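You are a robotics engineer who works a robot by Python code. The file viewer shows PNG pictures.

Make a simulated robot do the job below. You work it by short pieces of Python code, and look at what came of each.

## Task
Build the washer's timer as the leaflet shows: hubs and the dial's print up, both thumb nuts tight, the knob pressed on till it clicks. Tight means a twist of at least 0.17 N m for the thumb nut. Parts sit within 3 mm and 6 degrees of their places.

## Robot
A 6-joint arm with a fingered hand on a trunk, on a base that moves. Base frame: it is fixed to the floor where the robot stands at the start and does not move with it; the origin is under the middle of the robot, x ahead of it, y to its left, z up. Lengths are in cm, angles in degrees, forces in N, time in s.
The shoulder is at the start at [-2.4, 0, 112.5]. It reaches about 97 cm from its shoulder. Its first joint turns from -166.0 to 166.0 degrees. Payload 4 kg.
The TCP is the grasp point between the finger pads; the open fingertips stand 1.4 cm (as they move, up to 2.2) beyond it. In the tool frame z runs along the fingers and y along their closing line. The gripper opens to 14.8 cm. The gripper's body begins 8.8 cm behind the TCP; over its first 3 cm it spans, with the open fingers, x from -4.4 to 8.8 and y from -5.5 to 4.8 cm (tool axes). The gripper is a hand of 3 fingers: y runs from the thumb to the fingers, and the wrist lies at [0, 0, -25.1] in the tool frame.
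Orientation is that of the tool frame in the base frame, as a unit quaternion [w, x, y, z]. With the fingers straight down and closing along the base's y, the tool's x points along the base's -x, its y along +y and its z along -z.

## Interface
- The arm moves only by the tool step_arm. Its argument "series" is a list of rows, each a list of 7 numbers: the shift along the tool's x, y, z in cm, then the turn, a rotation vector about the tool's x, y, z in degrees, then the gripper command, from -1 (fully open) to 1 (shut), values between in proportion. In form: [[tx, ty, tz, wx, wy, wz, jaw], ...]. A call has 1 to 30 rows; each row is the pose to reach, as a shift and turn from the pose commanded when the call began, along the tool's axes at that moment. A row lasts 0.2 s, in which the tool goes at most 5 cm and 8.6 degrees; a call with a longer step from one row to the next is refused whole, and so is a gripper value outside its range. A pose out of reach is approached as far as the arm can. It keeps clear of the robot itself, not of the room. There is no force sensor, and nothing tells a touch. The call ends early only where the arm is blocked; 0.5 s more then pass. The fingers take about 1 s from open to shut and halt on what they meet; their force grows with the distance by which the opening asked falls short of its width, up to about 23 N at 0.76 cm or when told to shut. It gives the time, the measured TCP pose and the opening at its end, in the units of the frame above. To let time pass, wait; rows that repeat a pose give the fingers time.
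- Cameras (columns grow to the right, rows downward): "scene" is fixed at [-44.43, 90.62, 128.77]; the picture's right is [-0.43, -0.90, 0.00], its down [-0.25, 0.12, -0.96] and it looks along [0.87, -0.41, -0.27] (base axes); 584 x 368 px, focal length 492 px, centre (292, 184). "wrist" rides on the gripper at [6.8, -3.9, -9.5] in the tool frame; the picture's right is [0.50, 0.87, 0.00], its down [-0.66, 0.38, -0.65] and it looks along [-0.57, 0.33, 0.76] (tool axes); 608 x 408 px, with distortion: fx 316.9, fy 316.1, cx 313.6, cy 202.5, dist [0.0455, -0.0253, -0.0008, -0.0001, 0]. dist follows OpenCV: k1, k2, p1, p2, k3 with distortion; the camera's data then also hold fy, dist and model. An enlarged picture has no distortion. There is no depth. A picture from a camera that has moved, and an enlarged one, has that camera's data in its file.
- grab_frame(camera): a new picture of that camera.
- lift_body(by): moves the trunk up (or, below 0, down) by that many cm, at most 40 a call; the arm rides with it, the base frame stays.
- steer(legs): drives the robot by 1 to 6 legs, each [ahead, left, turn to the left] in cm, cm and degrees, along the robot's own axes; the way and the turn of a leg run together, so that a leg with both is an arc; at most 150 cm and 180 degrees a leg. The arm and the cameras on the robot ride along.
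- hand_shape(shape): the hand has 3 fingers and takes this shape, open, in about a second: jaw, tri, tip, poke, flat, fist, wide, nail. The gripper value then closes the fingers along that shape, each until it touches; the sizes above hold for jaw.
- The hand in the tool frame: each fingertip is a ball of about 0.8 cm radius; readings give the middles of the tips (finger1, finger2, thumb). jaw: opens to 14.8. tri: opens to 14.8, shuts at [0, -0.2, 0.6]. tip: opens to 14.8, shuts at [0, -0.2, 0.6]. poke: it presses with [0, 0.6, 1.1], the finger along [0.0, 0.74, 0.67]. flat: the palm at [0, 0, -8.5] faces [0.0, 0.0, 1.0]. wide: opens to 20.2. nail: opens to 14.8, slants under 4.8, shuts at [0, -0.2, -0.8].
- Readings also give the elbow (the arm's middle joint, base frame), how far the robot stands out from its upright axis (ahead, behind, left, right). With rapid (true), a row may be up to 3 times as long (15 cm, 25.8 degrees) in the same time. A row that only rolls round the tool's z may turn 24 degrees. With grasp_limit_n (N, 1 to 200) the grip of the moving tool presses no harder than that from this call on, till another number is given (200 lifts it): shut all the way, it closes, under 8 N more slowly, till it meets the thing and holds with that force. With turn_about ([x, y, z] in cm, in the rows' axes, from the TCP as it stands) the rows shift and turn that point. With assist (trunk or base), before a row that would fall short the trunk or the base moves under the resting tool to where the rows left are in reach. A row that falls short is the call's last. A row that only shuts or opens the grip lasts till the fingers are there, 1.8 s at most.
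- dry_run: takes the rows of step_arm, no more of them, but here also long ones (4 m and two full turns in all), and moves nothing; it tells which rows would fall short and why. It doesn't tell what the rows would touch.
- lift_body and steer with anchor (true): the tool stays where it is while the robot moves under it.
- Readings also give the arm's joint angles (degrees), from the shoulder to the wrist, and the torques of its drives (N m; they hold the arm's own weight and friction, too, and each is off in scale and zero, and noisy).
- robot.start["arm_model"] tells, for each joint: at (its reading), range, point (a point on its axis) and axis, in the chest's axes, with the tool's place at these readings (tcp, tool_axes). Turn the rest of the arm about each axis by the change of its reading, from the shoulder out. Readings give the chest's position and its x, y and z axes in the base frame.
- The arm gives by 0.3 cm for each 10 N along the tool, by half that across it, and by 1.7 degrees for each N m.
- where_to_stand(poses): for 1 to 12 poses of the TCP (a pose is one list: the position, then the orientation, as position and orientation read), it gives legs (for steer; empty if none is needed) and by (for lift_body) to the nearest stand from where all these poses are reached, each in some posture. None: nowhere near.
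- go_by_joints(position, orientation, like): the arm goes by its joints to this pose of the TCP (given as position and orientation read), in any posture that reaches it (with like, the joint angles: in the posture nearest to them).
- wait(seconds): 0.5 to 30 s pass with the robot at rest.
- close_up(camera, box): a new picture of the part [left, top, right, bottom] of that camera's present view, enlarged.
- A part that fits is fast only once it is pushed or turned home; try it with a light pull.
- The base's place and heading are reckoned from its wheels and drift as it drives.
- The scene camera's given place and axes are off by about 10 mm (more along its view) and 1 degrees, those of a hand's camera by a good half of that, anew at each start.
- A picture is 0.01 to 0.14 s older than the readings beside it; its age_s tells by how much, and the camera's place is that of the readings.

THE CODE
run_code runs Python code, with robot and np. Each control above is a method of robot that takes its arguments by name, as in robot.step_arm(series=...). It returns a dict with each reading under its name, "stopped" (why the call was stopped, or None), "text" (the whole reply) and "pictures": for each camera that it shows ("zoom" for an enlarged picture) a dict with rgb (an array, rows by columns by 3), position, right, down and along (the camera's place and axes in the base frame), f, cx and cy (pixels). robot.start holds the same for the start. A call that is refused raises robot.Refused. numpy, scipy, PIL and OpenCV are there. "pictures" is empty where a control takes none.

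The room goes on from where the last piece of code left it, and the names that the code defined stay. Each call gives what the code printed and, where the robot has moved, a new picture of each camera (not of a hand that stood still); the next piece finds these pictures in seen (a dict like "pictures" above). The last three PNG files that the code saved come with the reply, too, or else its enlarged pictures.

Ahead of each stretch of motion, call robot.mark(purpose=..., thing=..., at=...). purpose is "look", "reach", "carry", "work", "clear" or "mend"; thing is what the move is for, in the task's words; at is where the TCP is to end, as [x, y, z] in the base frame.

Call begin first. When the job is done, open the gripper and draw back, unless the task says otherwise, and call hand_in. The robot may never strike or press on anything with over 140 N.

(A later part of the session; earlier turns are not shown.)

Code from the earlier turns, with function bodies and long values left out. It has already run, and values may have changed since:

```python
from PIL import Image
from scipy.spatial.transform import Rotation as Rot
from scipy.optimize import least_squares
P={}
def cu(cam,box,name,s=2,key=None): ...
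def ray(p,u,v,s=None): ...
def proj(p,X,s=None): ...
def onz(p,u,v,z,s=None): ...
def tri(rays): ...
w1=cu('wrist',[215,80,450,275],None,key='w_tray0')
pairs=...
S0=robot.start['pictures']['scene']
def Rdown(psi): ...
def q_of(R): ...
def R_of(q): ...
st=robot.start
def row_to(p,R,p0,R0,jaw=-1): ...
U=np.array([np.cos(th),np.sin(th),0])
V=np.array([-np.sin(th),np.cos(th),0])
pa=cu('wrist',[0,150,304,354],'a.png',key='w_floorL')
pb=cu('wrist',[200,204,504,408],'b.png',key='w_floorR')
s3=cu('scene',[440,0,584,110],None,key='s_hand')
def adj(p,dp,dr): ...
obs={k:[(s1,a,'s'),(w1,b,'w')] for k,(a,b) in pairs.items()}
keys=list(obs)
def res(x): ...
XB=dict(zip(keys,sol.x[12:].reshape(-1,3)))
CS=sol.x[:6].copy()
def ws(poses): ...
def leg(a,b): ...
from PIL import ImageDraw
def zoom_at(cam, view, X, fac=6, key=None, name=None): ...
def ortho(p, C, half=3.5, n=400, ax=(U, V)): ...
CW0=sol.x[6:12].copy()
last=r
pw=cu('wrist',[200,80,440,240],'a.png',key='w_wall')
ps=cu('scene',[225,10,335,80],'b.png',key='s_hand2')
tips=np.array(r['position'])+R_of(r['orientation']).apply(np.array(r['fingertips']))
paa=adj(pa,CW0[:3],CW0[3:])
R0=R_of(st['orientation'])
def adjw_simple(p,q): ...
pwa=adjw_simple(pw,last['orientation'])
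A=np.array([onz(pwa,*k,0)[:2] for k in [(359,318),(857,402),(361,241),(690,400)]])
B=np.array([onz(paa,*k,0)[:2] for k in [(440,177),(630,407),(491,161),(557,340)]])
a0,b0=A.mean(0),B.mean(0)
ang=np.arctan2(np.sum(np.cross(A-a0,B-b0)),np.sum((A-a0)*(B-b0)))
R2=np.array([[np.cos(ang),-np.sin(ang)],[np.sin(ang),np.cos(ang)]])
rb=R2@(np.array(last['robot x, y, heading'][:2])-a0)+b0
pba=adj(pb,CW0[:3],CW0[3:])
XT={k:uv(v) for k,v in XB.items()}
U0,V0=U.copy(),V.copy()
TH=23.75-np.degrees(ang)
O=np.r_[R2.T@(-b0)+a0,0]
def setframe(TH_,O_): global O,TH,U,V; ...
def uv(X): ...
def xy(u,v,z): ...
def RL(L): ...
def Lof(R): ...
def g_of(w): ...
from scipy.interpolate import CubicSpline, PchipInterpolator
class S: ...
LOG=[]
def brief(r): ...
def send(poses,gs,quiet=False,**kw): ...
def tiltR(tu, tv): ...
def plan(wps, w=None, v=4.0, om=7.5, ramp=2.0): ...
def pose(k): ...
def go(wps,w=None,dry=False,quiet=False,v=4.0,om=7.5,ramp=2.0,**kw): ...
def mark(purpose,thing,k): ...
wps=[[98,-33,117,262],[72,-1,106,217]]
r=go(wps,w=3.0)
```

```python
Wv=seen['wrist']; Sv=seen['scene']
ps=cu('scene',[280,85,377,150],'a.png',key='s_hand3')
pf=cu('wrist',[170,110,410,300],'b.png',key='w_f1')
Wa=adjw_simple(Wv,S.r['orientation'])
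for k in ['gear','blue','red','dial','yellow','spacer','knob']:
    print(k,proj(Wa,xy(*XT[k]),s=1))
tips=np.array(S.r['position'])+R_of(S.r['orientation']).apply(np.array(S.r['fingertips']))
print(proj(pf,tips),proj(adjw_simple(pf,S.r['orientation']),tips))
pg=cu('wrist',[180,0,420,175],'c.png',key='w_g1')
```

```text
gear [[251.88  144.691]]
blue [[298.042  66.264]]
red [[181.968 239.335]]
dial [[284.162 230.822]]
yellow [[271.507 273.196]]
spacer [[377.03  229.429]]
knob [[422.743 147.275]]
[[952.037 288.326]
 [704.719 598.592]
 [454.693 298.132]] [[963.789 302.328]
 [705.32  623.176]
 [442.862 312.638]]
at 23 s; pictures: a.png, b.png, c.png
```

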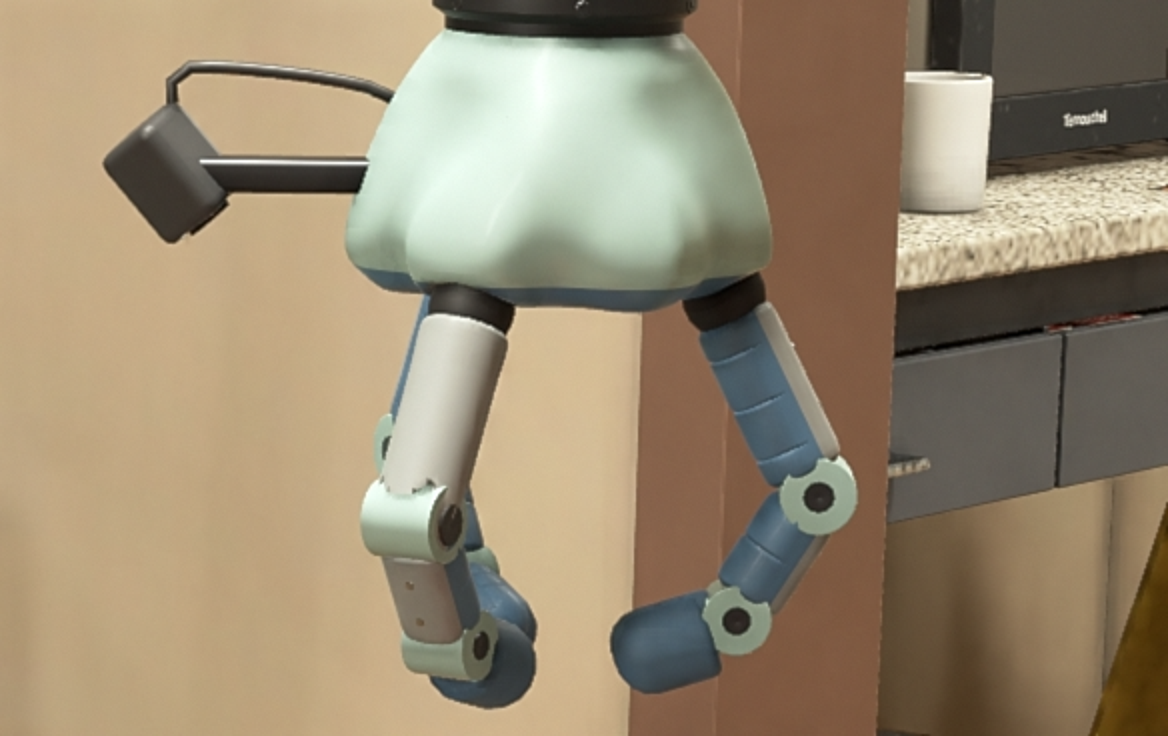

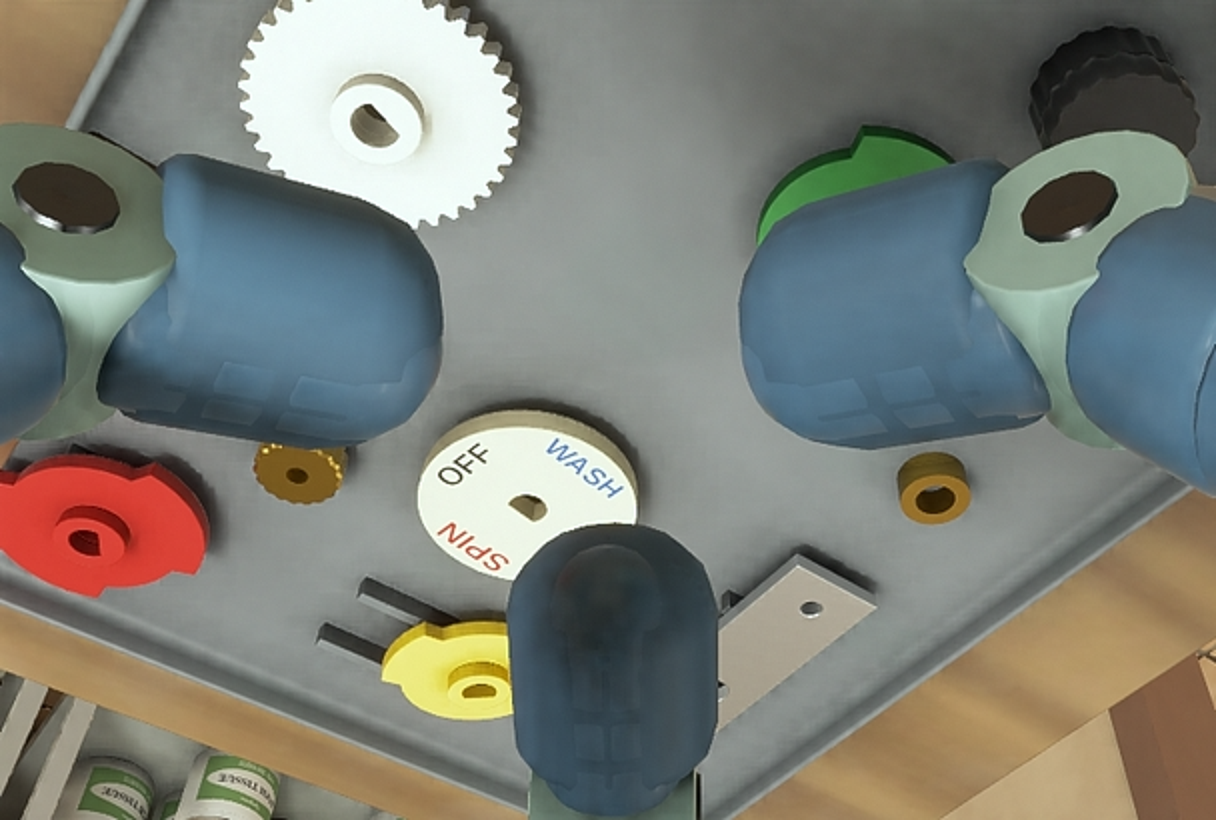

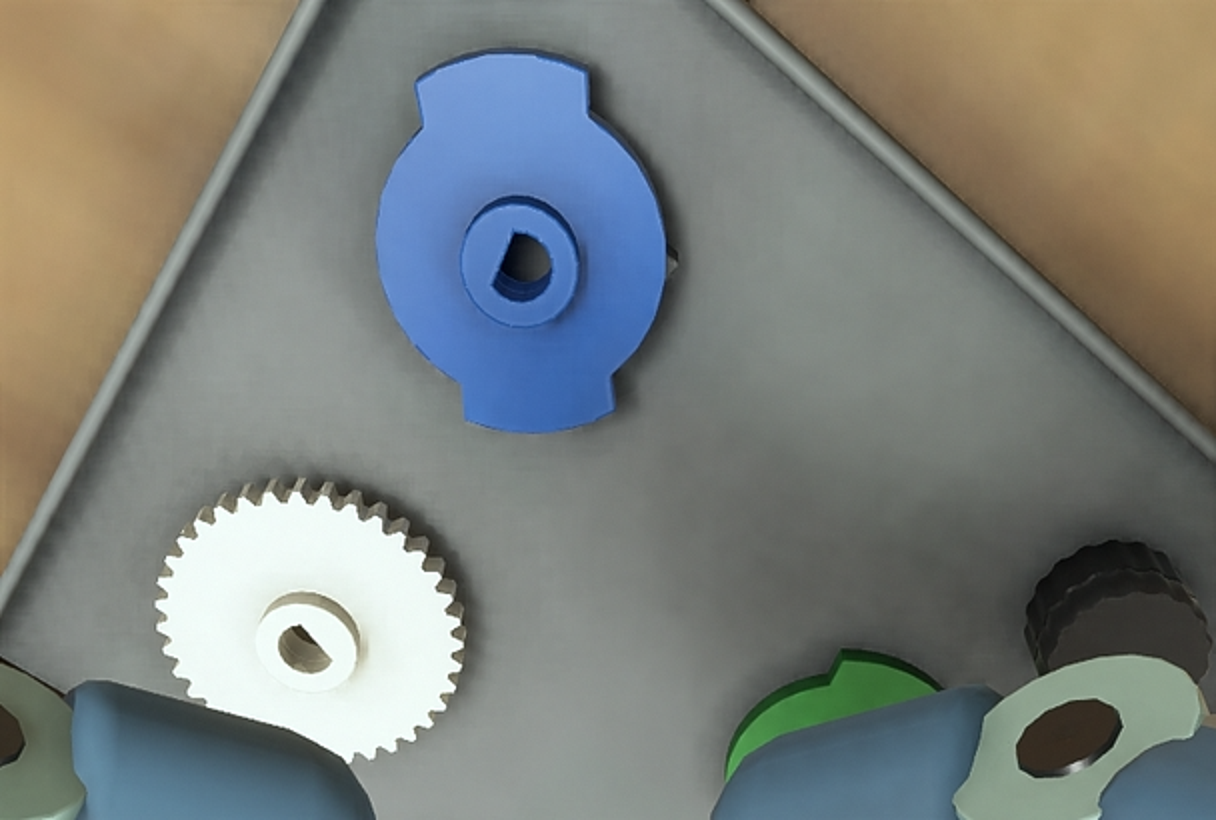

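```python
from scipy.ndimage import map_coordinates, gaussian_filter
def circ(r,a0=0,a1=360,n=60):
    a=np.radians(np.linspace(a0,a1,n,endpoint=(a1-a0)<360)); c=np.c_[np.cos(a),np.sin(a)]
    return np.c_[r*c,c]
def dshape(r,f,n=50):
    al=np.degrees(np.arccos(f/r)); h=np.sqrt(r*r-f*f)
    y=np.linspace(-h*0.85,h*0.85,n//2)
    return np.vstack([circ(r,al+6,354-al,n),np.c_[np.full(len(y),f),y,np.ones(len(y)),np.zeros(len(y))]])
def place(sh,c,yaw,ax=None):
    ax=ax or (U,V); a=np.radians(yaw); e1=np.cos(a)*ax[0]+np.sin(a)*ax[1]; e2=-np.sin(a)*ax[0]+np.cos(a)*ax[1]
    return np.array(c)+sh[:,:1]*e1+sh[:,1:2]*e2, sh[:,2:3]*e1+sh[:,3:4]*e2
def edges(p,X,N,k,sig=1.0,pol=0):
    key='_b%.1f'%sig
    if key not in p: p[key]=gaussian_filter(p['rgb'].astype(float),(sig,sig,0))
    im=p[key]
    a=proj(p,X,s=1)
    # picture normal from the tangent
    Z=np.cross(N[0],N[len(N)//3]); Z=Z/np.linalg.norm(Z) if np.linalg.norm(Z)>1e-6 else np.array([0,0,1.])
    T=np.cross(Z,N); t=proj(p,X+0.01*T,s=1)-a; t/=np.linalg.norm(t,axis=1)[:,None]
    n=np.c_[-t[:,1],t[:,0]]; n*=np.sign(np.sum(n*(proj(p,X+0.01*N,s=1)-a),1))[:,None]
    s=np.arange(-k,k+0.01,0.25)
    q=a[:,None,:]+s[None,:,None]*n[:,None,:]-0.5
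    prof=np.stack([map_coordinates(im[...,c],[q[...,1],q[...,0]],order=1,mode='nearest') for c in range(3)],-1)
    d=(prof[:,4:]-prof[:,:-4]); sm=s[2:-2]
    g=np.linalg.norm(d,axis=2) if pol==0 else np.maximum(pol*d.sum(2),0)/1.7
    gw=g*np.exp(-0.5*(sm/k)**2)
    i=gw.argmax(1); off=np.zeros(len(i))
    for j,ii in enumerate(i):
        lo,hi=max(0,ii-5),min(len(sm),ii+6); ww=np.maximum(g[j,lo:hi]-0.6*g[j,ii],0)+1e-9
        off[j]=(ww*sm[lo:hi]).sum()/ww.sum()
    H,Wd=im.shape[:2]; ins=(a[:,0]>2)&(a[:,0]<Wd-2)&(a[:,1]>2)&(a[:,1]<H-2)
    return a+off[:,None]*n,n,g[np.arange(len(i)),i]*ins
def fit(p,model,x0,ks=(10,6,3,2),pol=0,gmin=3,free=None):
    x=np.array(x0,float); free=list(range(len(x))) if free is None else free
    def full(y): z=x.copy(); z[free]=y; return z
    for k in ks:
        e,n,g=edges(p,*model(x),k,pol=pol); w=np.minimum(g/(2*gmin),1)*(g>gmin)
        s=least_squares(lambda y:w*np.sum((proj(p,model(full(y))[0],s=1)-e)*n,1),x[free],loss='cauchy',f_scale=max(0.5,k/6))
        x=full(s.x)
    rr=s.fun[w>0]
    return x,(round(float(np.median(np.abs(rr))),2),int((np.abs(rr)<0.7).sum()),len(w))
def overlay(p,Xs,box=None,scale=3,size=None):
    pts=np.vstack([proj(p,X,s=1) for X in Xs])
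    if box is None:
        c=(pts.min(0)+pts.max(0))/2; h=(pts.max(0)-pts.min(0)).max()/2*1.5+5; box=[c[0]-h,c[1]-h,c[0]+h,c[1]+h]
    box=[int(b) for b in box]
    if size: scale=size/(box[2]-box[0])
    im=Image.fromarray(p['rgb']).crop(box); im=im.resize((round(im.width*scale),round(im.height*scale)),Image.BICUBIC)
    d=ImageDraw.Draw(im)
    for x,y in (pts-box[:2])*scale: d.ellipse([x-1,y-1,x+1,y+1],fill=(255,0,255))
    return im
def sheet(ims,name,cols=4):
    w=max(i.width for i in ims);h=max(i.height for i in ims)
    o=Image.new('RGB',(w*min(cols,len(ims)),h*((len(ims)+cols-1)//cols)))
    for j,i in enumerate(ims): o.paste(i,((j%cols)*w,(j//cols)*h))
    o.save(name)
# zooms of this stop
guess={'gear':(pf,374,125),'blue':(pg,521,265),'red':(pf,86,541),'dial':(pf,527,507),'yellow':(pf,478,691),'spacer':(pf,934,498),'nut1':(pf,297,476),'plateh2':(pf,811,609)}
YAW={'gear':-19.5,'blue':99,'red':-63.4,'yellow':205,'green':-82,'dial':172.7}
RAD={'spacer':0.52,'nut1':0.28,'nut2':0.28,'plateh2':0.29,'plateh1':0.29,'plate':0.53,'blk1':0.33,'blk2':0.33}
OBS=[]   # (name, picture, pixel(s=1), camera kind, stand, pose)
def meas(p,k,C,ax=None,ks=(10,6,3,2)):
    ax=ax or (U,V)
    if k in YAW:
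        m=lambda x:place(dshape(x[3],x[4]),C+x[0]*ax[0]+x[1]*ax[1],x[2],ax); x0=[0,0,YAW[k],0.53,0.33]
    else:
        m=lambda x:place(circ(x[2]),C+x[0]*ax[0]+x[1]*ax[1],0,ax); x0=[0,0,RAD[k]]
    x,inf=fit(p,m,x0,pol=1,ks=ks)
    return proj(p,C+x[0]*ax[0]+x[1]*ax[1],s=1)[0],x,inf,overlay(p,[m(x)[0]],size=240)
ims=[]
for k,(pp,a,b) in guess.items():
    C=onz(pp,a,b,XT[k][2]); p=zoom_at('wrist',Wv,C,key='w1_'+k)
    px,x,inf,im=meas(p,k,C); ims.append(im); print(k,x,inf)
    OBS.append((k,p,px,'w',1,(np.array(S.r['position']),R_of(S.r['orientation']),'v1')))
for k,src in [('gear','gear'),('blue','blue'),('red','red'),('dial','dial'),('yellow','yellow'),('green','green'),('spacer','spacer'),('nut1','nut1'),('nut2','nut2'),('plateh2','spacer'),('blk1','blk1'),('blk2','blk1')]:
    p=P['w0_'+src]; C=onz(w1,*pairs[k][1],XT[k][2])
    px,x,inf,im=meas(p,k,C,(U0,V0),ks=(6,4,3,2)); ims.append(im); print(k,x,inf)
    OBS.append((k,p,px,'w',0,(np.array(st['position']),R0,'v0')))
sheet(ims,'a.png',5)
```

```text
code20:7: RuntimeWarning: invalid value encountered in arccos
  al=np.degrees(np.arccos(f/r)); h=np.sqrt(r*r-f*f)
code20:7: RuntimeWarning: invalid value encountered in sqrt
  al=np.degrees(np.arccos(f/r)); h=np.sqrt(r*r-f*f)
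gear [  0.006  -0.035 -20.376   0.532   0.276] (0.1, 75, 75)
blue [ -0.05   -0.002 100.293   0.537   0.289] (0.12, 75, 75)
red [ -0.029  -0.075 -64.925   0.522   0.291] (0.06, 75, 75)
dial [ -0.033  -0.034 169.069   0.527   0.261] (0.09, 75, 75)
yellow [ -0.108  -0.169 221.99    0.578   0.106] (0.23, 61, 75)
spacer [-0.031 -0.077  0.544] (0.04, 58, 60)
nut1 [0.021 0.009 0.288] (0.07, 60, 60)
plateh2 [0.034 0.016 0.322] (0.23, 54, 60)
gear [  0.116   0.072 -20.618   0.521   0.274] (0.04, 75, 75)
blue [  0.03    0.035 100.173   0.519   0.285] (0.04, 75, 75)
red [  0.057  -0.017 -64.978   0.541   0.294] (0.06, 75, 75)
dial [ -0.049   0.033 169.867   0.523   0.273] (0.04, 75, 75)
yellow [  0.051   0.03  206.269   0.507   0.334] (0.14, 71, 75)
green [  0.009  -0.039 -77.374   0.525   0.281] (0.04, 75, 75)
spacer [0.038 0.011 0.537] (0.04, 59, 60)
nut1 [-0.001  0.011  0.284] (0.03, 60, 60)
nut2 [-0.03  -0.002  0.283] (0.03, 60, 60)
plateh2 [-0.017  0.012  0.32 ] (0.18, 60, 60)
blk1 [0.036 0.021 0.366] (0.05, 60, 60)
blk2 [-0.006 -0.002  0.363] (0.06, 60, 60)
at 23 s; pictures: a.png
```

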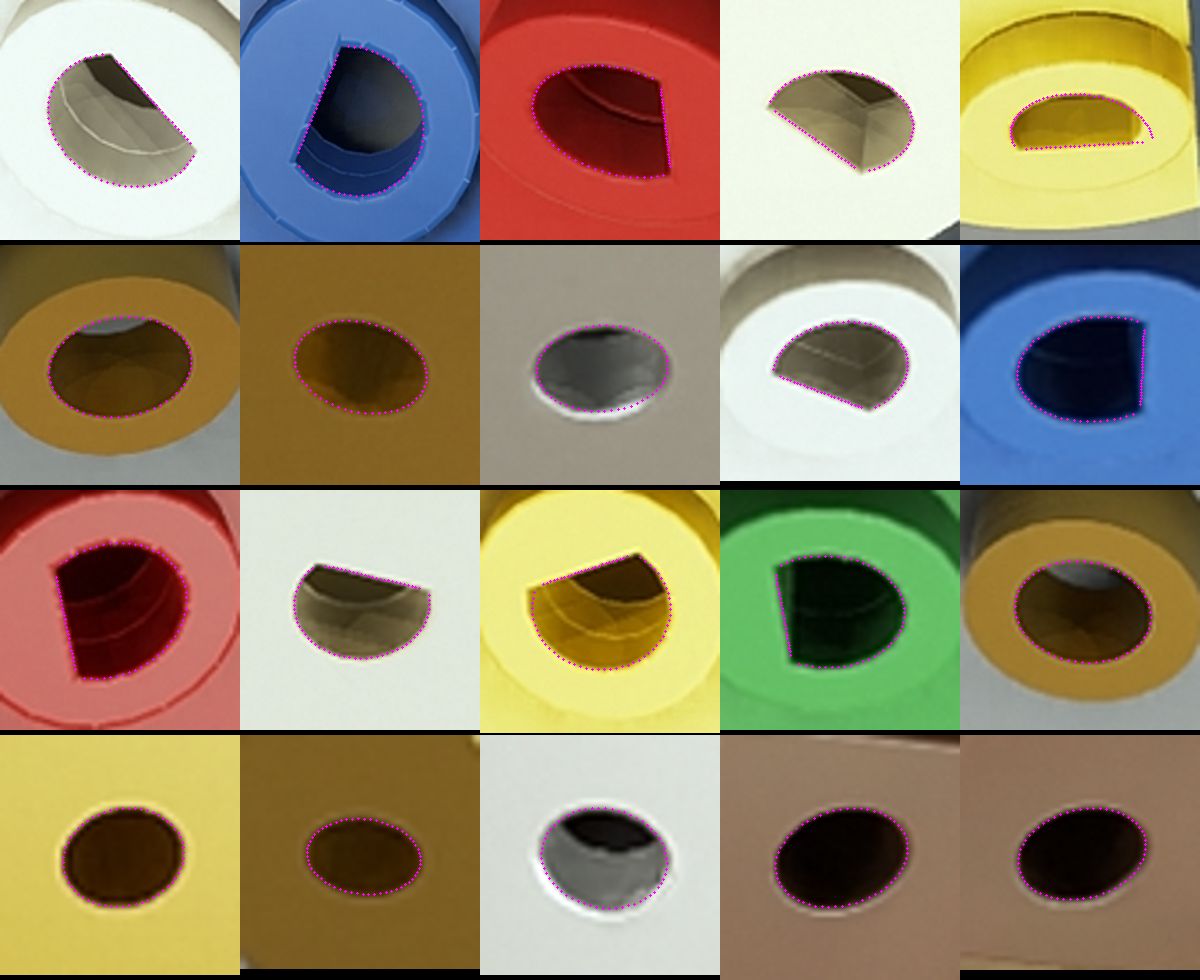

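```python
def wcam(p,pose_,cw,dpose=None):
    # correct a wrist picture by the mount error cw (tool frame) and a small pose error
    tp,tR=pose_[:2]
    o=adj(p,tR.apply(cw[:3]),tR.apply(cw[3:]))
    if dpose is not None:
        o=adj(o,dpose[:3]+np.cross(np.radians(dpose[3:]),o['position']-tp),dpose[3:])
    return o
def light(p): return {k:v for k,v in p.items() if k!='rgb' and not k.startswith('_b')}
OB=[o for o in OBS if not(o[0]=='yellow' and o[4]==1)]
OB=[(o[0],light(o[1]),o[2],o[3],o[4],o[5],0.3) for o in OB]
have={o[0] for o in OB}
for k in keys:
    for p,a,c in obs[k]:
        if c=='s': OB.append((k,light(p),np.array(a)/2,'s',0,None,1.0))
        elif k not in have: OB.append((k,light(p),np.array(a)/2,'w',0,(np.array(st['position']),R0,'v0'),1.0))
TIPOBS=[(light(pf),(np.array(S.r['position']),R_of(S.r['orientation'])),np.array(S.r['fingertips']),np.array([[850,322],[613,622],[333,322]])/2)]
tips0=np.array(st['position'])+R0.apply(np.array(st['fingertips']))
def tf(X,s):  # true -> odometry of a stand
    c,sn=np.cos(np.radians(s[2])),np.sin(np.radians(s[2])); d=X[:2]-[60,20]
    return np.array([c*d[0]-sn*d[1]+60+s[0],sn*d[0]+c*d[1]+20+s[1],X[2]])
XP=dict(XB); CW=np.zeros(6); STANDS={1:np.array([0,0,-2.9])}; DP={}
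EQZ=[('tn','tf',0.03),('red','blue',0.02),('plateh1','plateh2',0.02),('blk1','blk2',0.02),('nut1','nut2',0.02)]
EQXY=[('post top','post foot',0.05)]
def BA(verbose=True,sp=0.03,sr=0.05):
    global CW,CS,XP,STANDS,DP
    ks=sorted({o[0] for o in OB}); vs=sorted({o[5][2] for o in OB if o[3]=='w'}); ss=sorted(STANDS)
    x0=np.r_[CS,CW,np.concatenate([STANDS[s] for s in ss]),np.concatenate([DP.get(v,np.zeros(6)) for v in vs]),np.concatenate([XP[k] for k in ks])]
    def un(x):
        i=12+3*len(ss); j=i+6*len(vs)
        return x[:6],x[6:12],dict(zip(ss,x[12:i].reshape(-1,3))),dict(zip(vs,x[i:j].reshape(-1,6))),dict(zip(ks,x[j:].reshape(-1,3)))
    def res(x,show=False):
        cs,cw,sd,dp,X=un(x)
        r=list(cs[:3]/1.0)+list(cs[3:]/0.7)+list(cw[:3]/0.5)+list(cw[3:]/0.6)
        for v in vs: r+=list(dp[v][:3]/sp)+list(dp[v][3:]/sr)
        for k,p,px,c,s,po,sg in OB:
            Y=X[k] if s==0 else tf(X[k],sd[s])
            cam=adj(p,cs[:3],cs[3:]) if c=='s' else wcam(p,po,cw,dp[po[2]])
            e=(proj(cam,Y,s=1)[0]-px)/sg; r+=list(e)
            if show and np.abs(e).max()>2.5: print('  res',k,c,po and po[2],e*sg)
        for a,b,sg in EQZ: r.append((X[a][2]-X[b][2])/sg)
        for a,b,sg in EQXY: r+=list((X[a][:2]-X[b][:2])/sg)
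        r+=list(((proj(adj(s3,cs[:3],cs[3:]),tips0)-np.array([[707,646],[363,612],[794,618]]))/6).ravel())
        for p,po,tp,px in TIPOBS: r+=list(((proj(wcam(p,po,cw),po[0]+po[1].apply(tp),s=1)-px)/6).ravel())
        return np.array(r)
    s=least_squares(res,x0,loss='soft_l1',f_scale=2.0,max_nfev=25)
    CS,CW,STANDS,DP,XP=un(s.x); res(s.x,True)
    sd=np.sqrt(np.diag(np.linalg.inv(s.jac.T@s.jac)))
    print('cost',s.cost,'CW',CW,'sd',sd[6:12],'CS',CS,STANDS)
    if verbose:
        for v in vs: print(v,DP[v])
BA()
rb=np.array(S.r['robot x, y, heading'])
for k in XP:
    X=XP[k]; print(k,np.array([X@U0,X@V0,X[2]]),uv(tf(X,STANDS[1])))
print('robot',uv(np.r_[rb[:2],0]),rb[2]-TH)
pba=wcam(pb,(np.array(st['position']),R0),CW,DP['v0'])
for k in [(63,351),(320,368),(670,386),(815,394),(1060,404)]: print('far edge',uv(tf(onz(pba,*k,XP['tf'][2]),STANDS[1])))
```

```text
res blue w v1 [-0.073 -7.041]
  res gear w v0 [ 0.809 -0.189]
  res blue w v0 [0.276 1.08 ]
  res red w v0 [ 5.087 -0.208]
  res spacer w v0 [-3.89   0.487]
  res nut1 w v0 [ 2.396 -0.044]
  res plateh2 w v0 [-3.144  0.159]
  res blue s None [-4.103  2.074]
cost 353.6889148962754 CW [-0.469  0.236  0.216  0.114 -0.018 -0.013] sd [0.285 0.319 0.21  0.225 0.29  0.366] CS [-0.478 -0.419  0.741 -0.902 -0.18  -0.16 ] {1: array([ 0.602,  0.785, -2.938])}
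v0 [-0.256 -0.123 -0.089 -0.168  0.186 -0.038]
v1 [-0.517 -0.692 -0.041 -0.116  0.099  0.046]
blk1 [53.651  3.19  93.791] [51.904  3.71  93.791]
blk2 [56.838  3.085 93.789] [55.091  3.604 93.789]
blue [71.095 -0.093 89.47 ] [69.348  0.422 89.47 ]
corner [72.517 16.474 91.054] [70.773 16.99  91.054]
corner2 [70.908 14.161 88.863] [69.163 14.676 88.863]
dial [54.695 -9.48  89.408] [52.945 -8.961 89.408]
gear [62.805 -0.669 89.681] [61.057 -0.152 89.681]
green [ 65.847 -11.377  89.044] [ 64.097 -10.86   89.044]
knob [ 71.816 -13.279  89.978] [ 70.065 -12.764  89.978]
nut1 [52.005 -4.016 89.316] [50.257 -3.496 89.316]
nut2 [ 71.055 -18.364  89.33 ] [ 69.303 -17.848  89.33 ]
plate [ 51.02  -18.272  89.223] [ 49.268 -17.752  89.223]
plateh1 [ 46.266 -18.259  89.213] [ 44.515 -17.738  89.213]
plateh2 [ 55.955 -18.381  89.21 ] [ 54.203 -17.862  89.21 ]
post foot [76.336 17.765 91.114] [74.592 18.279 91.114]
post sh [76.343 17.78  97.233] [74.599 18.294 97.233]
post top [76.346 17.76  98.722] [74.603 18.274 98.722]
red [46.708 -0.508 89.747] [44.961  0.013 89.747]
spacer [ 61.194 -18.439  88.897] [ 59.442 -17.921  88.897]
tf [ 90.191 -30.221  87.571] [ 88.437 -29.71   87.571]
tn [ 36.943 -30.751  87.567] [ 35.189 -30.228  87.567]
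yellow [ 47.18  -12.519  89.507] [ 45.429 -11.998  89.507]
robot [124.962  -6.116   0.   ] -90.22530842127588
far edge [ 88.703 -29.784  87.571]
far edge [ 88.785 -14.88   87.571]
far edge [88.36   5.999 87.571]
far edge [88.237 14.853 87.571]
far edge [87.653 29.932 87.571]
at 23 s; pictures: none, as the robot has not moved
```

```python
def BA(verbose=True,sp=0.03,sr=0.05,loss='linear'):
    global CW,CS,XP,STANDS,DP
    ks=sorted({o[0] for o in OB}); vs=sorted({o[5][2] for o in OB if o[3]=='w'}); ss=sorted(STANDS)
    x0=np.r_[CS,CW,np.concatenate([STANDS[s] for s in ss]),np.concatenate([DP.get(v,np.zeros(6)) for v in vs]),np.concatenate([XP[k] for k in ks])]
    def un(x):
        i=12+3*len(ss); j=i+6*len(vs)
        return x[:6],x[6:12],dict(zip(ss,x[12:i].reshape(-1,3))),dict(zip(vs,x[i:j].reshape(-1,6))),dict(zip(ks,x[j:].reshape(-1,3)))
    def res(x,show=False):
        cs,cw,sd,dp,X=un(x)
        r=list(cs[:3]/1.0)+list(cs[3:]/0.7)+list(cw[:3]/0.5)+list(cw[3:]/0.6)
        for v in vs: r+=list(dp[v][:3]/sp)+list(dp[v][3:]/sr)
        for k,p,px,c,s,po,sg in OB:
            Y=X[k] if s==0 else tf(X[k],sd[s])
            cam=adj(p,cs[:3],cs[3:]) if c=='s' else wcam(p,po,cw,dp[po[2]])
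            e=(proj(cam,Y,s=1)[0]-px)/sg; r+=list(e)
            if show and np.abs(e).max()>2.5: print('  res',k,c,po and po[2],e*sg)
        for a,b,sg in EQZ: r.append((X[a][2]-X[b][2])/sg)
        for a,b,sg in EQXY: r+=list((X[a][:2]-X[b][:2])/sg)
        r+=list(((proj(adj(s3,cs[:3],cs[3:]),tips0)-np.array([[707,646],[363,612],[794,618]]))/6).ravel())
        for p,po,tp,px in TIPOBS: r+=list(((proj(wcam(p,po,cw),po[0]+po[1].apply(tp),s=1)-px)/6).ravel())
        return np.array(r)
    s=least_squares(res,x0,loss=loss,f_scale=2.0,max_nfev=25,x_scale='jac')
    CS,CW,STANDS,DP,XP=un(s.x); res(s.x,True)
    sd=np.sqrt(np.diag(np.linalg.inv(s.jac.T@s.jac)))
    print('cost',s.cost,s.nfev,'CW',CW,'sd',sd[6:12],'CS',CS,STANDS)
    if verbose:
        for v in vs: print(v,DP[v])
BA()
for k in XP:
    X=XP[k]; print(k,np.array([X@U0,X@V0,X[2]]),uv(tf(X,STANDS[1])))
pba=wcam(pb,(np.array(st['position']),R0),CW,DP['v0'])
for k in [(63,351),(320,368),(670,386),(815,394),(1060,404)]: print('far edge',uv(tf(onz(pba,*k,XP['tf'][2]),STANDS[1])))
```

```text
cost 8.152838273118196 5 CW [0.358 0.76  0.402 0.061 0.095 0.041] sd [0.09  0.071 0.108 0.074 0.111 0.328] CS [-0.836 -0.063  1.013 -0.773 -0.16  -0.154] {1: array([ 3.116,  1.036, -3.188])}
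v0 [-0.001 -0.001 -0.008 -0.005 -0.001 -0.002]
v1 [-0.     0.     0.005 -0.003 -0.003  0.   ]
blk1 [53.324  4.014 93.951] [54.059  3.918 93.951]
blk2 [56.502  3.912 93.95 ] [57.237  3.801 93.95 ]
blue [70.425  0.663 89.881] [71.146  0.488 89.881]
corner [72.155 17.291 91.299] [72.951 17.108 91.299]
corner2 [70.553 14.989 89.109] [71.339 14.813 89.109]
dial [54.339 -8.587 89.594] [55.017 -8.688 89.594]
gear [62.343  0.117 89.99 ] [63.061 -0.021 89.99 ]
green [ 65.505 -10.475  89.184] [ 66.174 -10.627  89.184]
knob [ 71.477 -12.354  90.167] [ 72.137 -12.534  90.167]
nut1 [51.682 -3.212 89.497] [52.384 -3.301 89.497]
nut2 [ 70.656 -17.435  89.496] [ 71.293 -17.611  89.496]
plate [ 50.741 -17.34   89.382] [ 51.379 -17.425  89.382]
plateh1 [ 45.997 -17.326  89.374] [ 46.635 -17.389  89.374]
plateh2 [ 55.576 -17.361  89.373] [ 56.213 -17.468  89.373]
post foot [75.96  18.576 91.367] [76.762 18.375 91.367]
post sh [75.963 18.58  97.461] [76.766 18.379 97.461]
post top [75.968 18.56  98.942] [76.771 18.359 98.942]
red [46.443  0.224 89.887] [47.161  0.159 89.887]
spacer [ 60.743 -17.387  89.106] [ 61.38  -17.518  89.106]
tf [ 89.847 -29.238  87.727] [ 90.43  -29.502  87.727]
tn [ 36.717 -29.774  87.723] [ 37.297 -29.794  87.723]
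yellow [ 46.865 -11.611  89.661] [ 47.529 -11.678  89.661]
far edge [ 90.6   -29.591  87.727]
far edge [ 90.82  -14.746  87.727]
far edge [90.585  6.106 87.727]
far edge [90.543 14.966 87.727]
far edge [90.095 30.079 87.727]
at 23 s; pictures: none, as the robot has not moved
```

```python
mark('reach','gear',[65,-0.8,106])
r0_=S.r
r=robot.steer(legs=[[0,-7.0,0]]); print(r['text'])
# the commanded pose rides with the base
a_,b_=np.array(r0_['robot x, y, heading']),np.array(r['robot x, y, heading'])
Rz=Rot.from_euler('z',b_[2]-a_[2],degrees=True)
S.p=Rz.apply(S.p-np.r_[a_[:2],0])+np.r_[b_[:2],0]; S.R=Rz*S.R; S.L+=b_[2]-a_[2]; S.r=r
brief(r); print(uv(np.r_[b_[:2],0]))
```

```text
time_s: 24.2
position: [62.17, 26.29, 105.96]
orientation: [0.001, 0.971, 0.24, 0.002]
gripper_width: 2.94
shape: nail
fingertips: [[2.08, 1.2, -0.68], [-2.05, 1.16, -0.92], [0.01, -2.28, -0.88]]
joint angles: [95.2, 27.7, 0.0, 91.0, 8.6, 62.4, -106.5]
joint torques: [2.34, -20.14, -0.79, -6.37, 0.02, 0.15, -0.11]
elbow: [94.0, 33.58, 143.98]
trunk travel left (down, up): [-27.5, 4.2]
robot x, y, heading: [113.19, 40.67, -69.5]
stands out: [26.0, 27.8, 33.8, 59.3]
chest position: [111.36, 45.17, 112.97]
chest axes: [[0.3481, -0.9281, -0.1322], [0.9364, 0.351, 0.0018], [0.0448, -0.1244, 0.9912]]
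t 24.2 uvz [ 64.648  -0.753 105.96 ] L 216.94 tilt [ 0.214 -0.141] err [ 0.153 -0.51  -0.04 ] w 2.94 stop None
  tips [[2.08, 1.2, -0.68], [-2.05, 1.16, -0.92], [0.01, -2.28, -0.88]] j [95.2, 27.7, 0.0, 91.0, 8.6, 62.4, -106.5] tq [2.34, -20.14, -0.79, -6.37, 0.02, 0.15, -0.11] trunk [-27.5, 4.2]
[117.447  -5.451   0.   ]
at 24 s; pictures: scene, wrist
```

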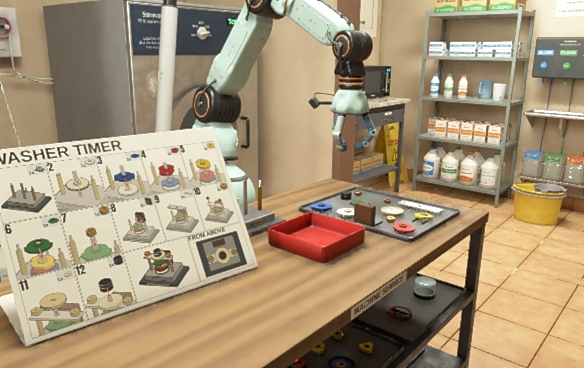

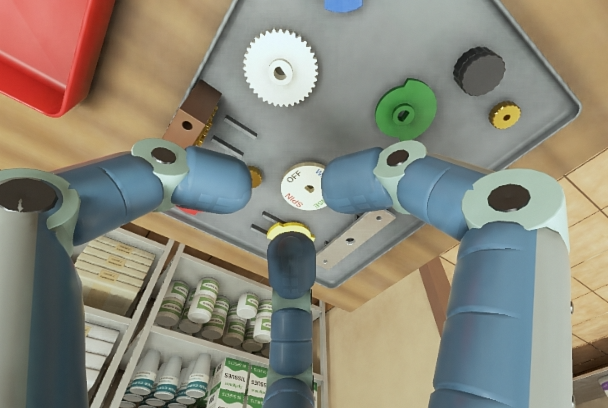

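```python
STANDS[2]=STANDS[1].copy(); ST=2
def XO(k): return tf(XP[k],STANDS[ST])
def curpose(name): return (np.array(S.r['position']),R_of(S.r['orientation']),name)
def survey(vname,names,view=None,ks=(14,8,4,2),fac=6):
    po=curpose(vname); view=view or robot.grab_frame(camera='wrist')['pictures']['wrist']
    Wc=wcam(view,po,CW); ims=[]
    for k in names:
        C=XO(k); p=zoom_at('wrist',Wc,C,fac=fac,key=vname+'_'+k); pc_=wcam(p,po,CW)
        px,x,inf,im=meas(pc_,k,C,ks=ks); ims.append(im); print(k,x,inf)
        if inf[1]>0.8*inf[2]: OB.append((k,light(p),px,'w',ST,po,0.3))
    sheet(ims,'a.png',5)
YAW.update(gear=-20.5,blue=100.2,red=-65,dial=169.5,green=-77.4)
survey('v2',['gear','green','nut2','dial','plate','plateh1','blk2'],ks=(25,14,8,4,2))
```

```text
gear [  0.13    0.027 -20.518   0.516   0.274] (0.09, 75, 75)
green [  0.106   0.054 -78.722   0.52    0.277] (0.1, 75, 75)
nut2 [0.119 0.086 0.283] (0.04, 60, 60)
dial [  0.184   0.09  169.223   0.512   0.264] (0.14, 75, 75)
plate [0.445 0.391 0.341] (0.75, 25, 60)
plateh1 [ 0.042  0.004 -0.063] (0.41, 48, 60)
blk2 [0.169 0.01  0.356] (0.18, 60, 60)
at 24 s; pictures: a.png
```

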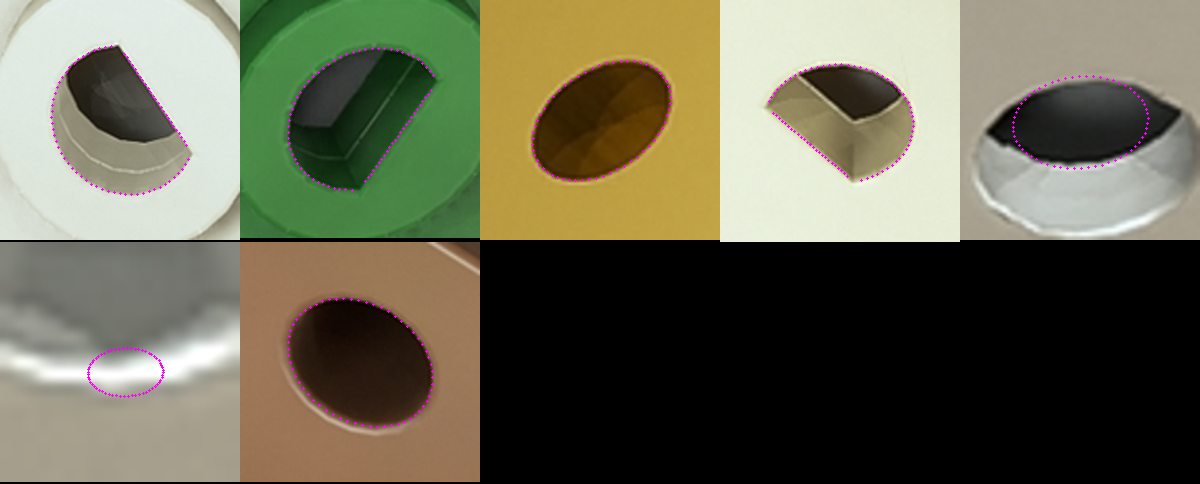

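```python
BA(sp=0.07,sr=0.12)
for k in ['gear','blue','red','green','dial']: print(k,uv(XO(k)))
# take the commanded pose from the mean of the readings so far
S.p=xy(64.62,-0.85,106.0); S.R=RL(217); S.L=217
g=uv(XO('gear')); k=[g[0],g[1],92.8,217]
mark('reach','gear',k)
r=go([k],w=2.9,v=3.0)
survey('v3',['gear'],ks=(25,14,8,4,2),fac=4)
```

```text
cost 9.960733022057967 4 CW [0.385 0.758 0.388 0.071 0.022 0.072] sd [0.095 0.073 0.112 0.103 0.107 0.331] CS [-0.943  0.017  0.95  -0.793 -0.181 -0.143] {1: array([ 3.02 ,  1.067, -3.191]), 2: array([ 3.072,  1.077, -3.244])}
v0 [-0.002 -0.008 -0.048 -0.043 -0.003 -0.013]
v1 [ 0.     0.    -0.022  0.053 -0.095 -0.   ]
v2 [ 0.     0.     0.057 -0.084  0.076 -0.   ]
gear [63.108 -0.017 89.928]
blue [71.21  0.48 89.82]
red [47.183  0.187 89.822]
green [ 66.211 -10.648  89.139]
dial [55.043 -8.683 89.531]
t 25.9 uvz [63.298 -0.026 92.92 ] L 216.94 tilt [ 0.1   -0.128] err [ 0.191 -0.009  0.12 ] w 2.94 stop None
  tips [[2.08, 1.2, -0.68], [-2.05, 1.16, -0.92], [0.01, -2.28, -0.88]] j [94.0, 39.9, 0.0, 94.2, 10.5, 47.0, -108.5] tq [2.61, -22.24, -0.64, -4.91, 0.14, 0.01, -0.05] trunk [-27.5, 4.2]
gear [  0.005   0.049 -20.496   0.383   0.169] (0.24, 46, 75)
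at 26 s; pictures: scene, wrist, a.png
```

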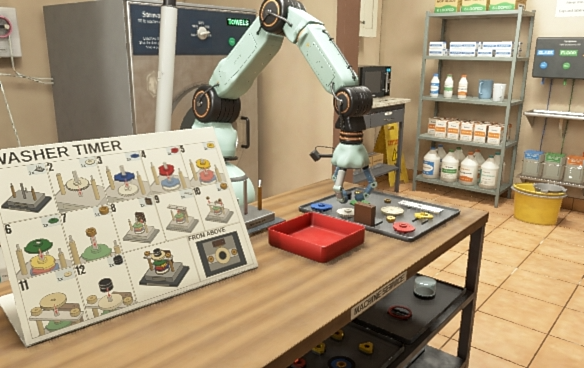

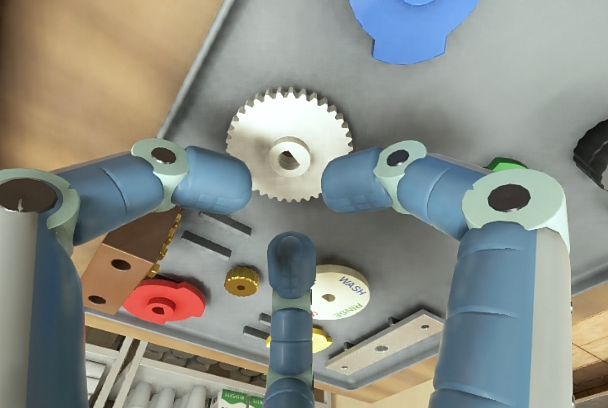

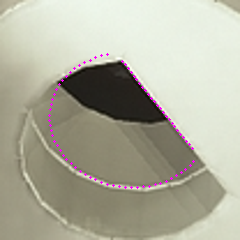

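```python
def coarse(p,model,x0,rng=0.4,step=0.02,pol=1,yaws=(0,)):
    if '_b1.5' not in p: p['_b1.5']=gaussian_filter(p['rgb'].astype(float),(1.5,1.5,0))
    im=p['_b1.5']; gray=im.sum(2); best=(-1e9,None)
    for dy in yaws:
        x1=np.array(x0,float); 
        if dy: x1[2]+=dy
        X,N=model(x1); a=proj(p,X,s=1); n=proj(p,X+0.01*N,s=1)-a; n/=np.linalg.norm(n,axis=1)[:,None]
        e=np.eye(len(x1)); J0=(proj(p,model(x1+0.1*e[0])[0],s=1)-a)/0.1; J1=(proj(p,model(x1+0.1*e[1])[0],s=1)-a)/0.1
        g=np.arange(-rng,rng+1e-6,step); A_,B_=np.meshgrid(g,g); A_=A_.ravel();B_=B_.ravel()
        q=a[None]+A_[:,None,None]*J0[None]+B_[:,None,None]*J1[None]-0.5
        if pol:
            f=lambda z:map_coordinates(gray,[z[...,1],z[...,0]],order=1,mode='nearest')
            d=pol*(f(q+2*n)-f(q-2*n))
        else:
            f=lambda z:np.stack([map_coordinates(im[...,c],[z[...,1],z[...,0]],order=1,mode='nearest') for c in range(3)],-1)
            d=np.linalg.norm(f(q+2*n)-f(q-2*n),axis=-1)
        sc=(np.sign(d)*np.sqrt(np.minimum(np.abs(d),120))).mean(1); i=sc.argmax()
        if sc[i]>best[0]: x2=x1.copy(); x2[0]+=A_[i]; x2[1]+=B_[i]; best=(sc[i],x2)
    return best[1]
RAD.update(spacer=0.535,nut1=0.283,nut2=0.283,blk1=0.36,blk2=0.36,plateh1=0.32,plateh2=0.32,plate=0.56)
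def meas(p,k,C,ax=None,ks=(4,3,2),rng=0.4):
    ax=ax or (U,V)
    if k in YAW:
        m=lambda x:place(dshape(x[3],x[4]),C+x[0]*ax[0]+x[1]*ax[1],x[2],ax); x0=[0,0,YAW[k],0.522,0.277]
    else:
        m=lambda x:place(circ(x[2]),C+x[0]*ax[0]+x[1]*ax[1],0,ax); x0=[0,0,RAD[k]]
    x0=coarse(p,m,x0,rng=rng)
    x,inf=fit(p,m,x0,pol=1,ks=ks)
    return proj(p,C+x[0]*ax[0]+x[1]*ax[1],s=1)[0],x,inf,overlay(p,[m(x)[0]],size=240)
def survey(vname,names,view=None,fac=6,rng=0.4,add=True):
    po=curpose(vname); view=view or robot.grab_frame(camera='wrist')['pictures']['wrist']
    Wc=wcam(view,po,CW); ims=[]; out={}
    for k in names:
        C=XO(k); p=zoom_at('wrist',Wc,C,fac=fac,key=vname+'_'+k); pc_=wcam(p,po,CW)
        px,x,inf,im=meas(pc_,k,C,rng=rng); ims.append(im); print(k,x,inf); out[k]=x
        if add and inf[1]>0.8*inf[2]: OB.append((k,light(p),px,'w',ST,po,0.3))
    sheet(ims,'a.png',5); return out
survey('v3',['gear','red','nut1','dial','blk1','blk2','plateh1','plateh2','plate'])
Sa=adj(S0,CS[:3],CS[3:])
zoom_at('scene',Sa,XP['gear']+[0,0,2],name='b.png');
```

```text
gear [ -0.142  -0.053 -20.646   0.517   0.27 ] (0.14, 66, 75)
red [ -0.283  -0.039 -65.188   0.508   0.289] (0.11, 75, 75)
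nut1 [-0.229 -0.062  0.286] (0.05, 60, 60)
dial [ -0.217  -0.097 169.093   0.52    0.233] (0.12, 73, 75)
blk1 [-0.216 -0.02   0.353] (0.54, 40, 60)
blk2 [-0.194 -0.021  0.356] (0.34, 54, 60)
plateh1 [-0.221 -0.104  0.303] (0.46, 41, 60)
plateh2 [-0.212 -0.133  0.309] (0.26, 51, 60)
plate [-0.163 -0.102  0.568] (0.43, 39, 60)
at 26 s; pictures: a.png, b.png
```

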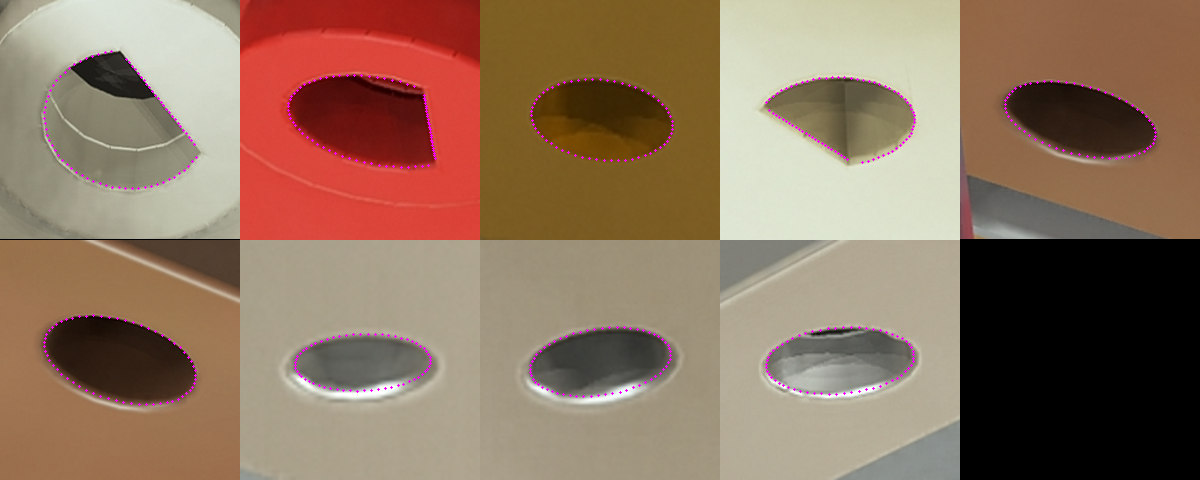

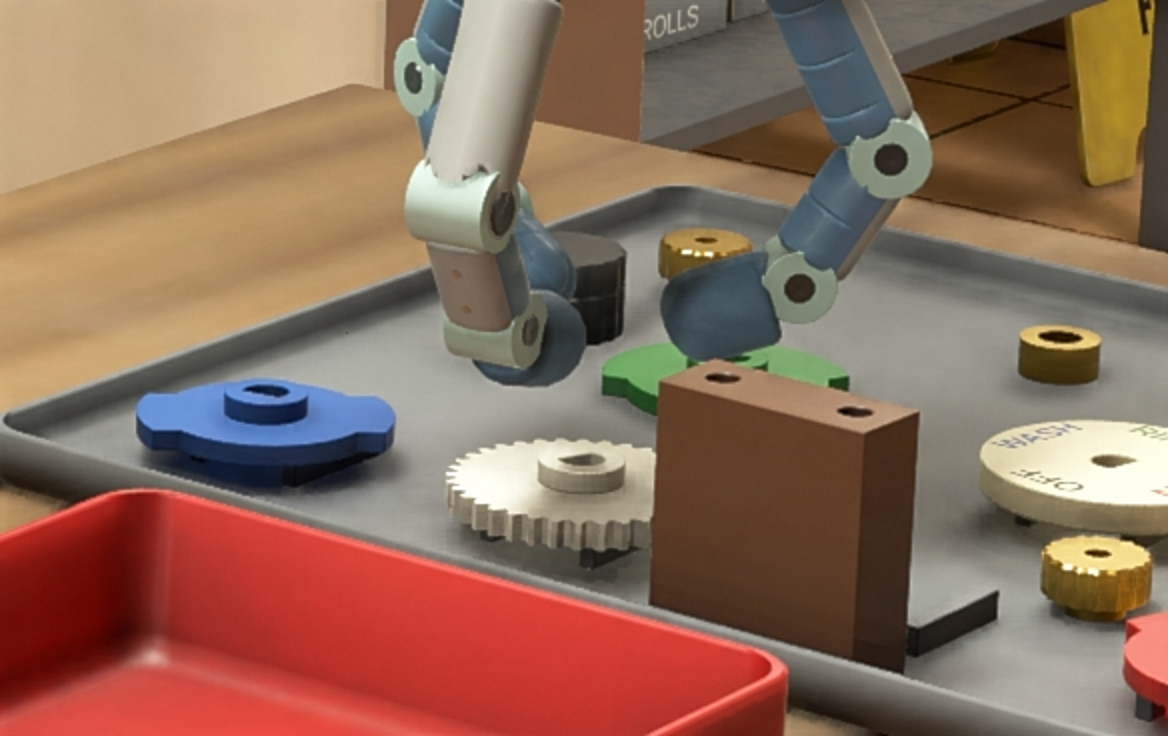

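```python
BA(sp=0.07,sr=0.12)
def truepose(po):
    d=DP[po[2]]; return po[0]+d[:3],Rot.from_rotvec(np.radians(d[3:]))*po[1]
tp,tR=truepose(curpose('v3'))
print('gear in tool',tR.inv().apply(XO('gear')-tp),'true tcp',uv(tp),'cmd',uv(S.p),'gear',uv(XO('gear')))
def tf_inv(X,s):
    c,sn=np.cos(np.radians(s[2])),np.sin(np.radians(s[2])); d=np.array(X[:2])-[60+s[0],20+s[1]]
    return np.array([c*d[0]+sn*d[1]+60,-sn*d[0]+c*d[1]+20,X[2]])
def scam(p):
    # scene picture, corrected and moved into the present odometry frame
    o=adj(p,CS[:3],CS[3:]); s=STANDS[ST]
    return adj(o,tf(o['position'],s)-o['position'],[0,0,s[2]])
ps=zoom_at('scene',scam(S0),XO('gear')+[0,0,2]); ps=scam(ps)
nom=np.array([[2.27*np.cos(np.radians(a)),2.27*np.sin(np.radians(a)),-0.83] for a in (30,150,270)])
Xs=[]
for t in nom:
    c=tp+tR.apply(t); Xs.append(place(circ(0.8,n=40),c,0,(ps['right'],ps['down']))[0])
Xs.append(place(circ(0.92),XO('gear'),0)[0]); Xs.append(place(circ(2.8),XO('gear')-[0,0,0.44],0)[0])
overlay(ps,Xs,box=[190,90,420,310],scale=4).save('a.png')
pw=wcam(zoom_at('wrist',wcam(seen['wrist'],curpose('v3'),CW),tp,fac=2.5),curpose('v3'),CW,DP['v3'])
Xs=[place(circ(0.8,n=40),tp+tR.apply(t),0,(pw['right'],pw['down']))[0] for t in nom]
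overlay(pw,Xs,box=[0,0,608,408],scale=2).save('b.png')
```

```text
cost 11.325895719082101 4 CW [ 0.374  0.755  0.413  0.032 -0.003  0.04 ] sd [0.093 0.072 0.106 0.084 0.084 0.328] CS [-0.881 -0.084  0.949 -0.788 -0.189 -0.132] {1: array([ 3.067,  1.055, -3.189]), 2: array([ 3.066,  1.028, -3.276])}
v0 [-0.004 -0.008 -0.054 -0.046  0.015 -0.014]
v1 [ 0.    -0.    -0.019  0.048 -0.039  0.   ]
v2 [-0.039 -0.022  0.071 -0.134  0.108 -0.048]
v3 [ 0.039  0.022 -0.015  0.041 -0.072  0.05 ]
gear in tool [-0.302 -0.016  2.925] true tcp [63.343 -0.019 92.905] cmd [63.108 -0.017 92.8  ] gear [63.05  -0.046 89.979]
at 26 s; pictures: a.png, b.png
```

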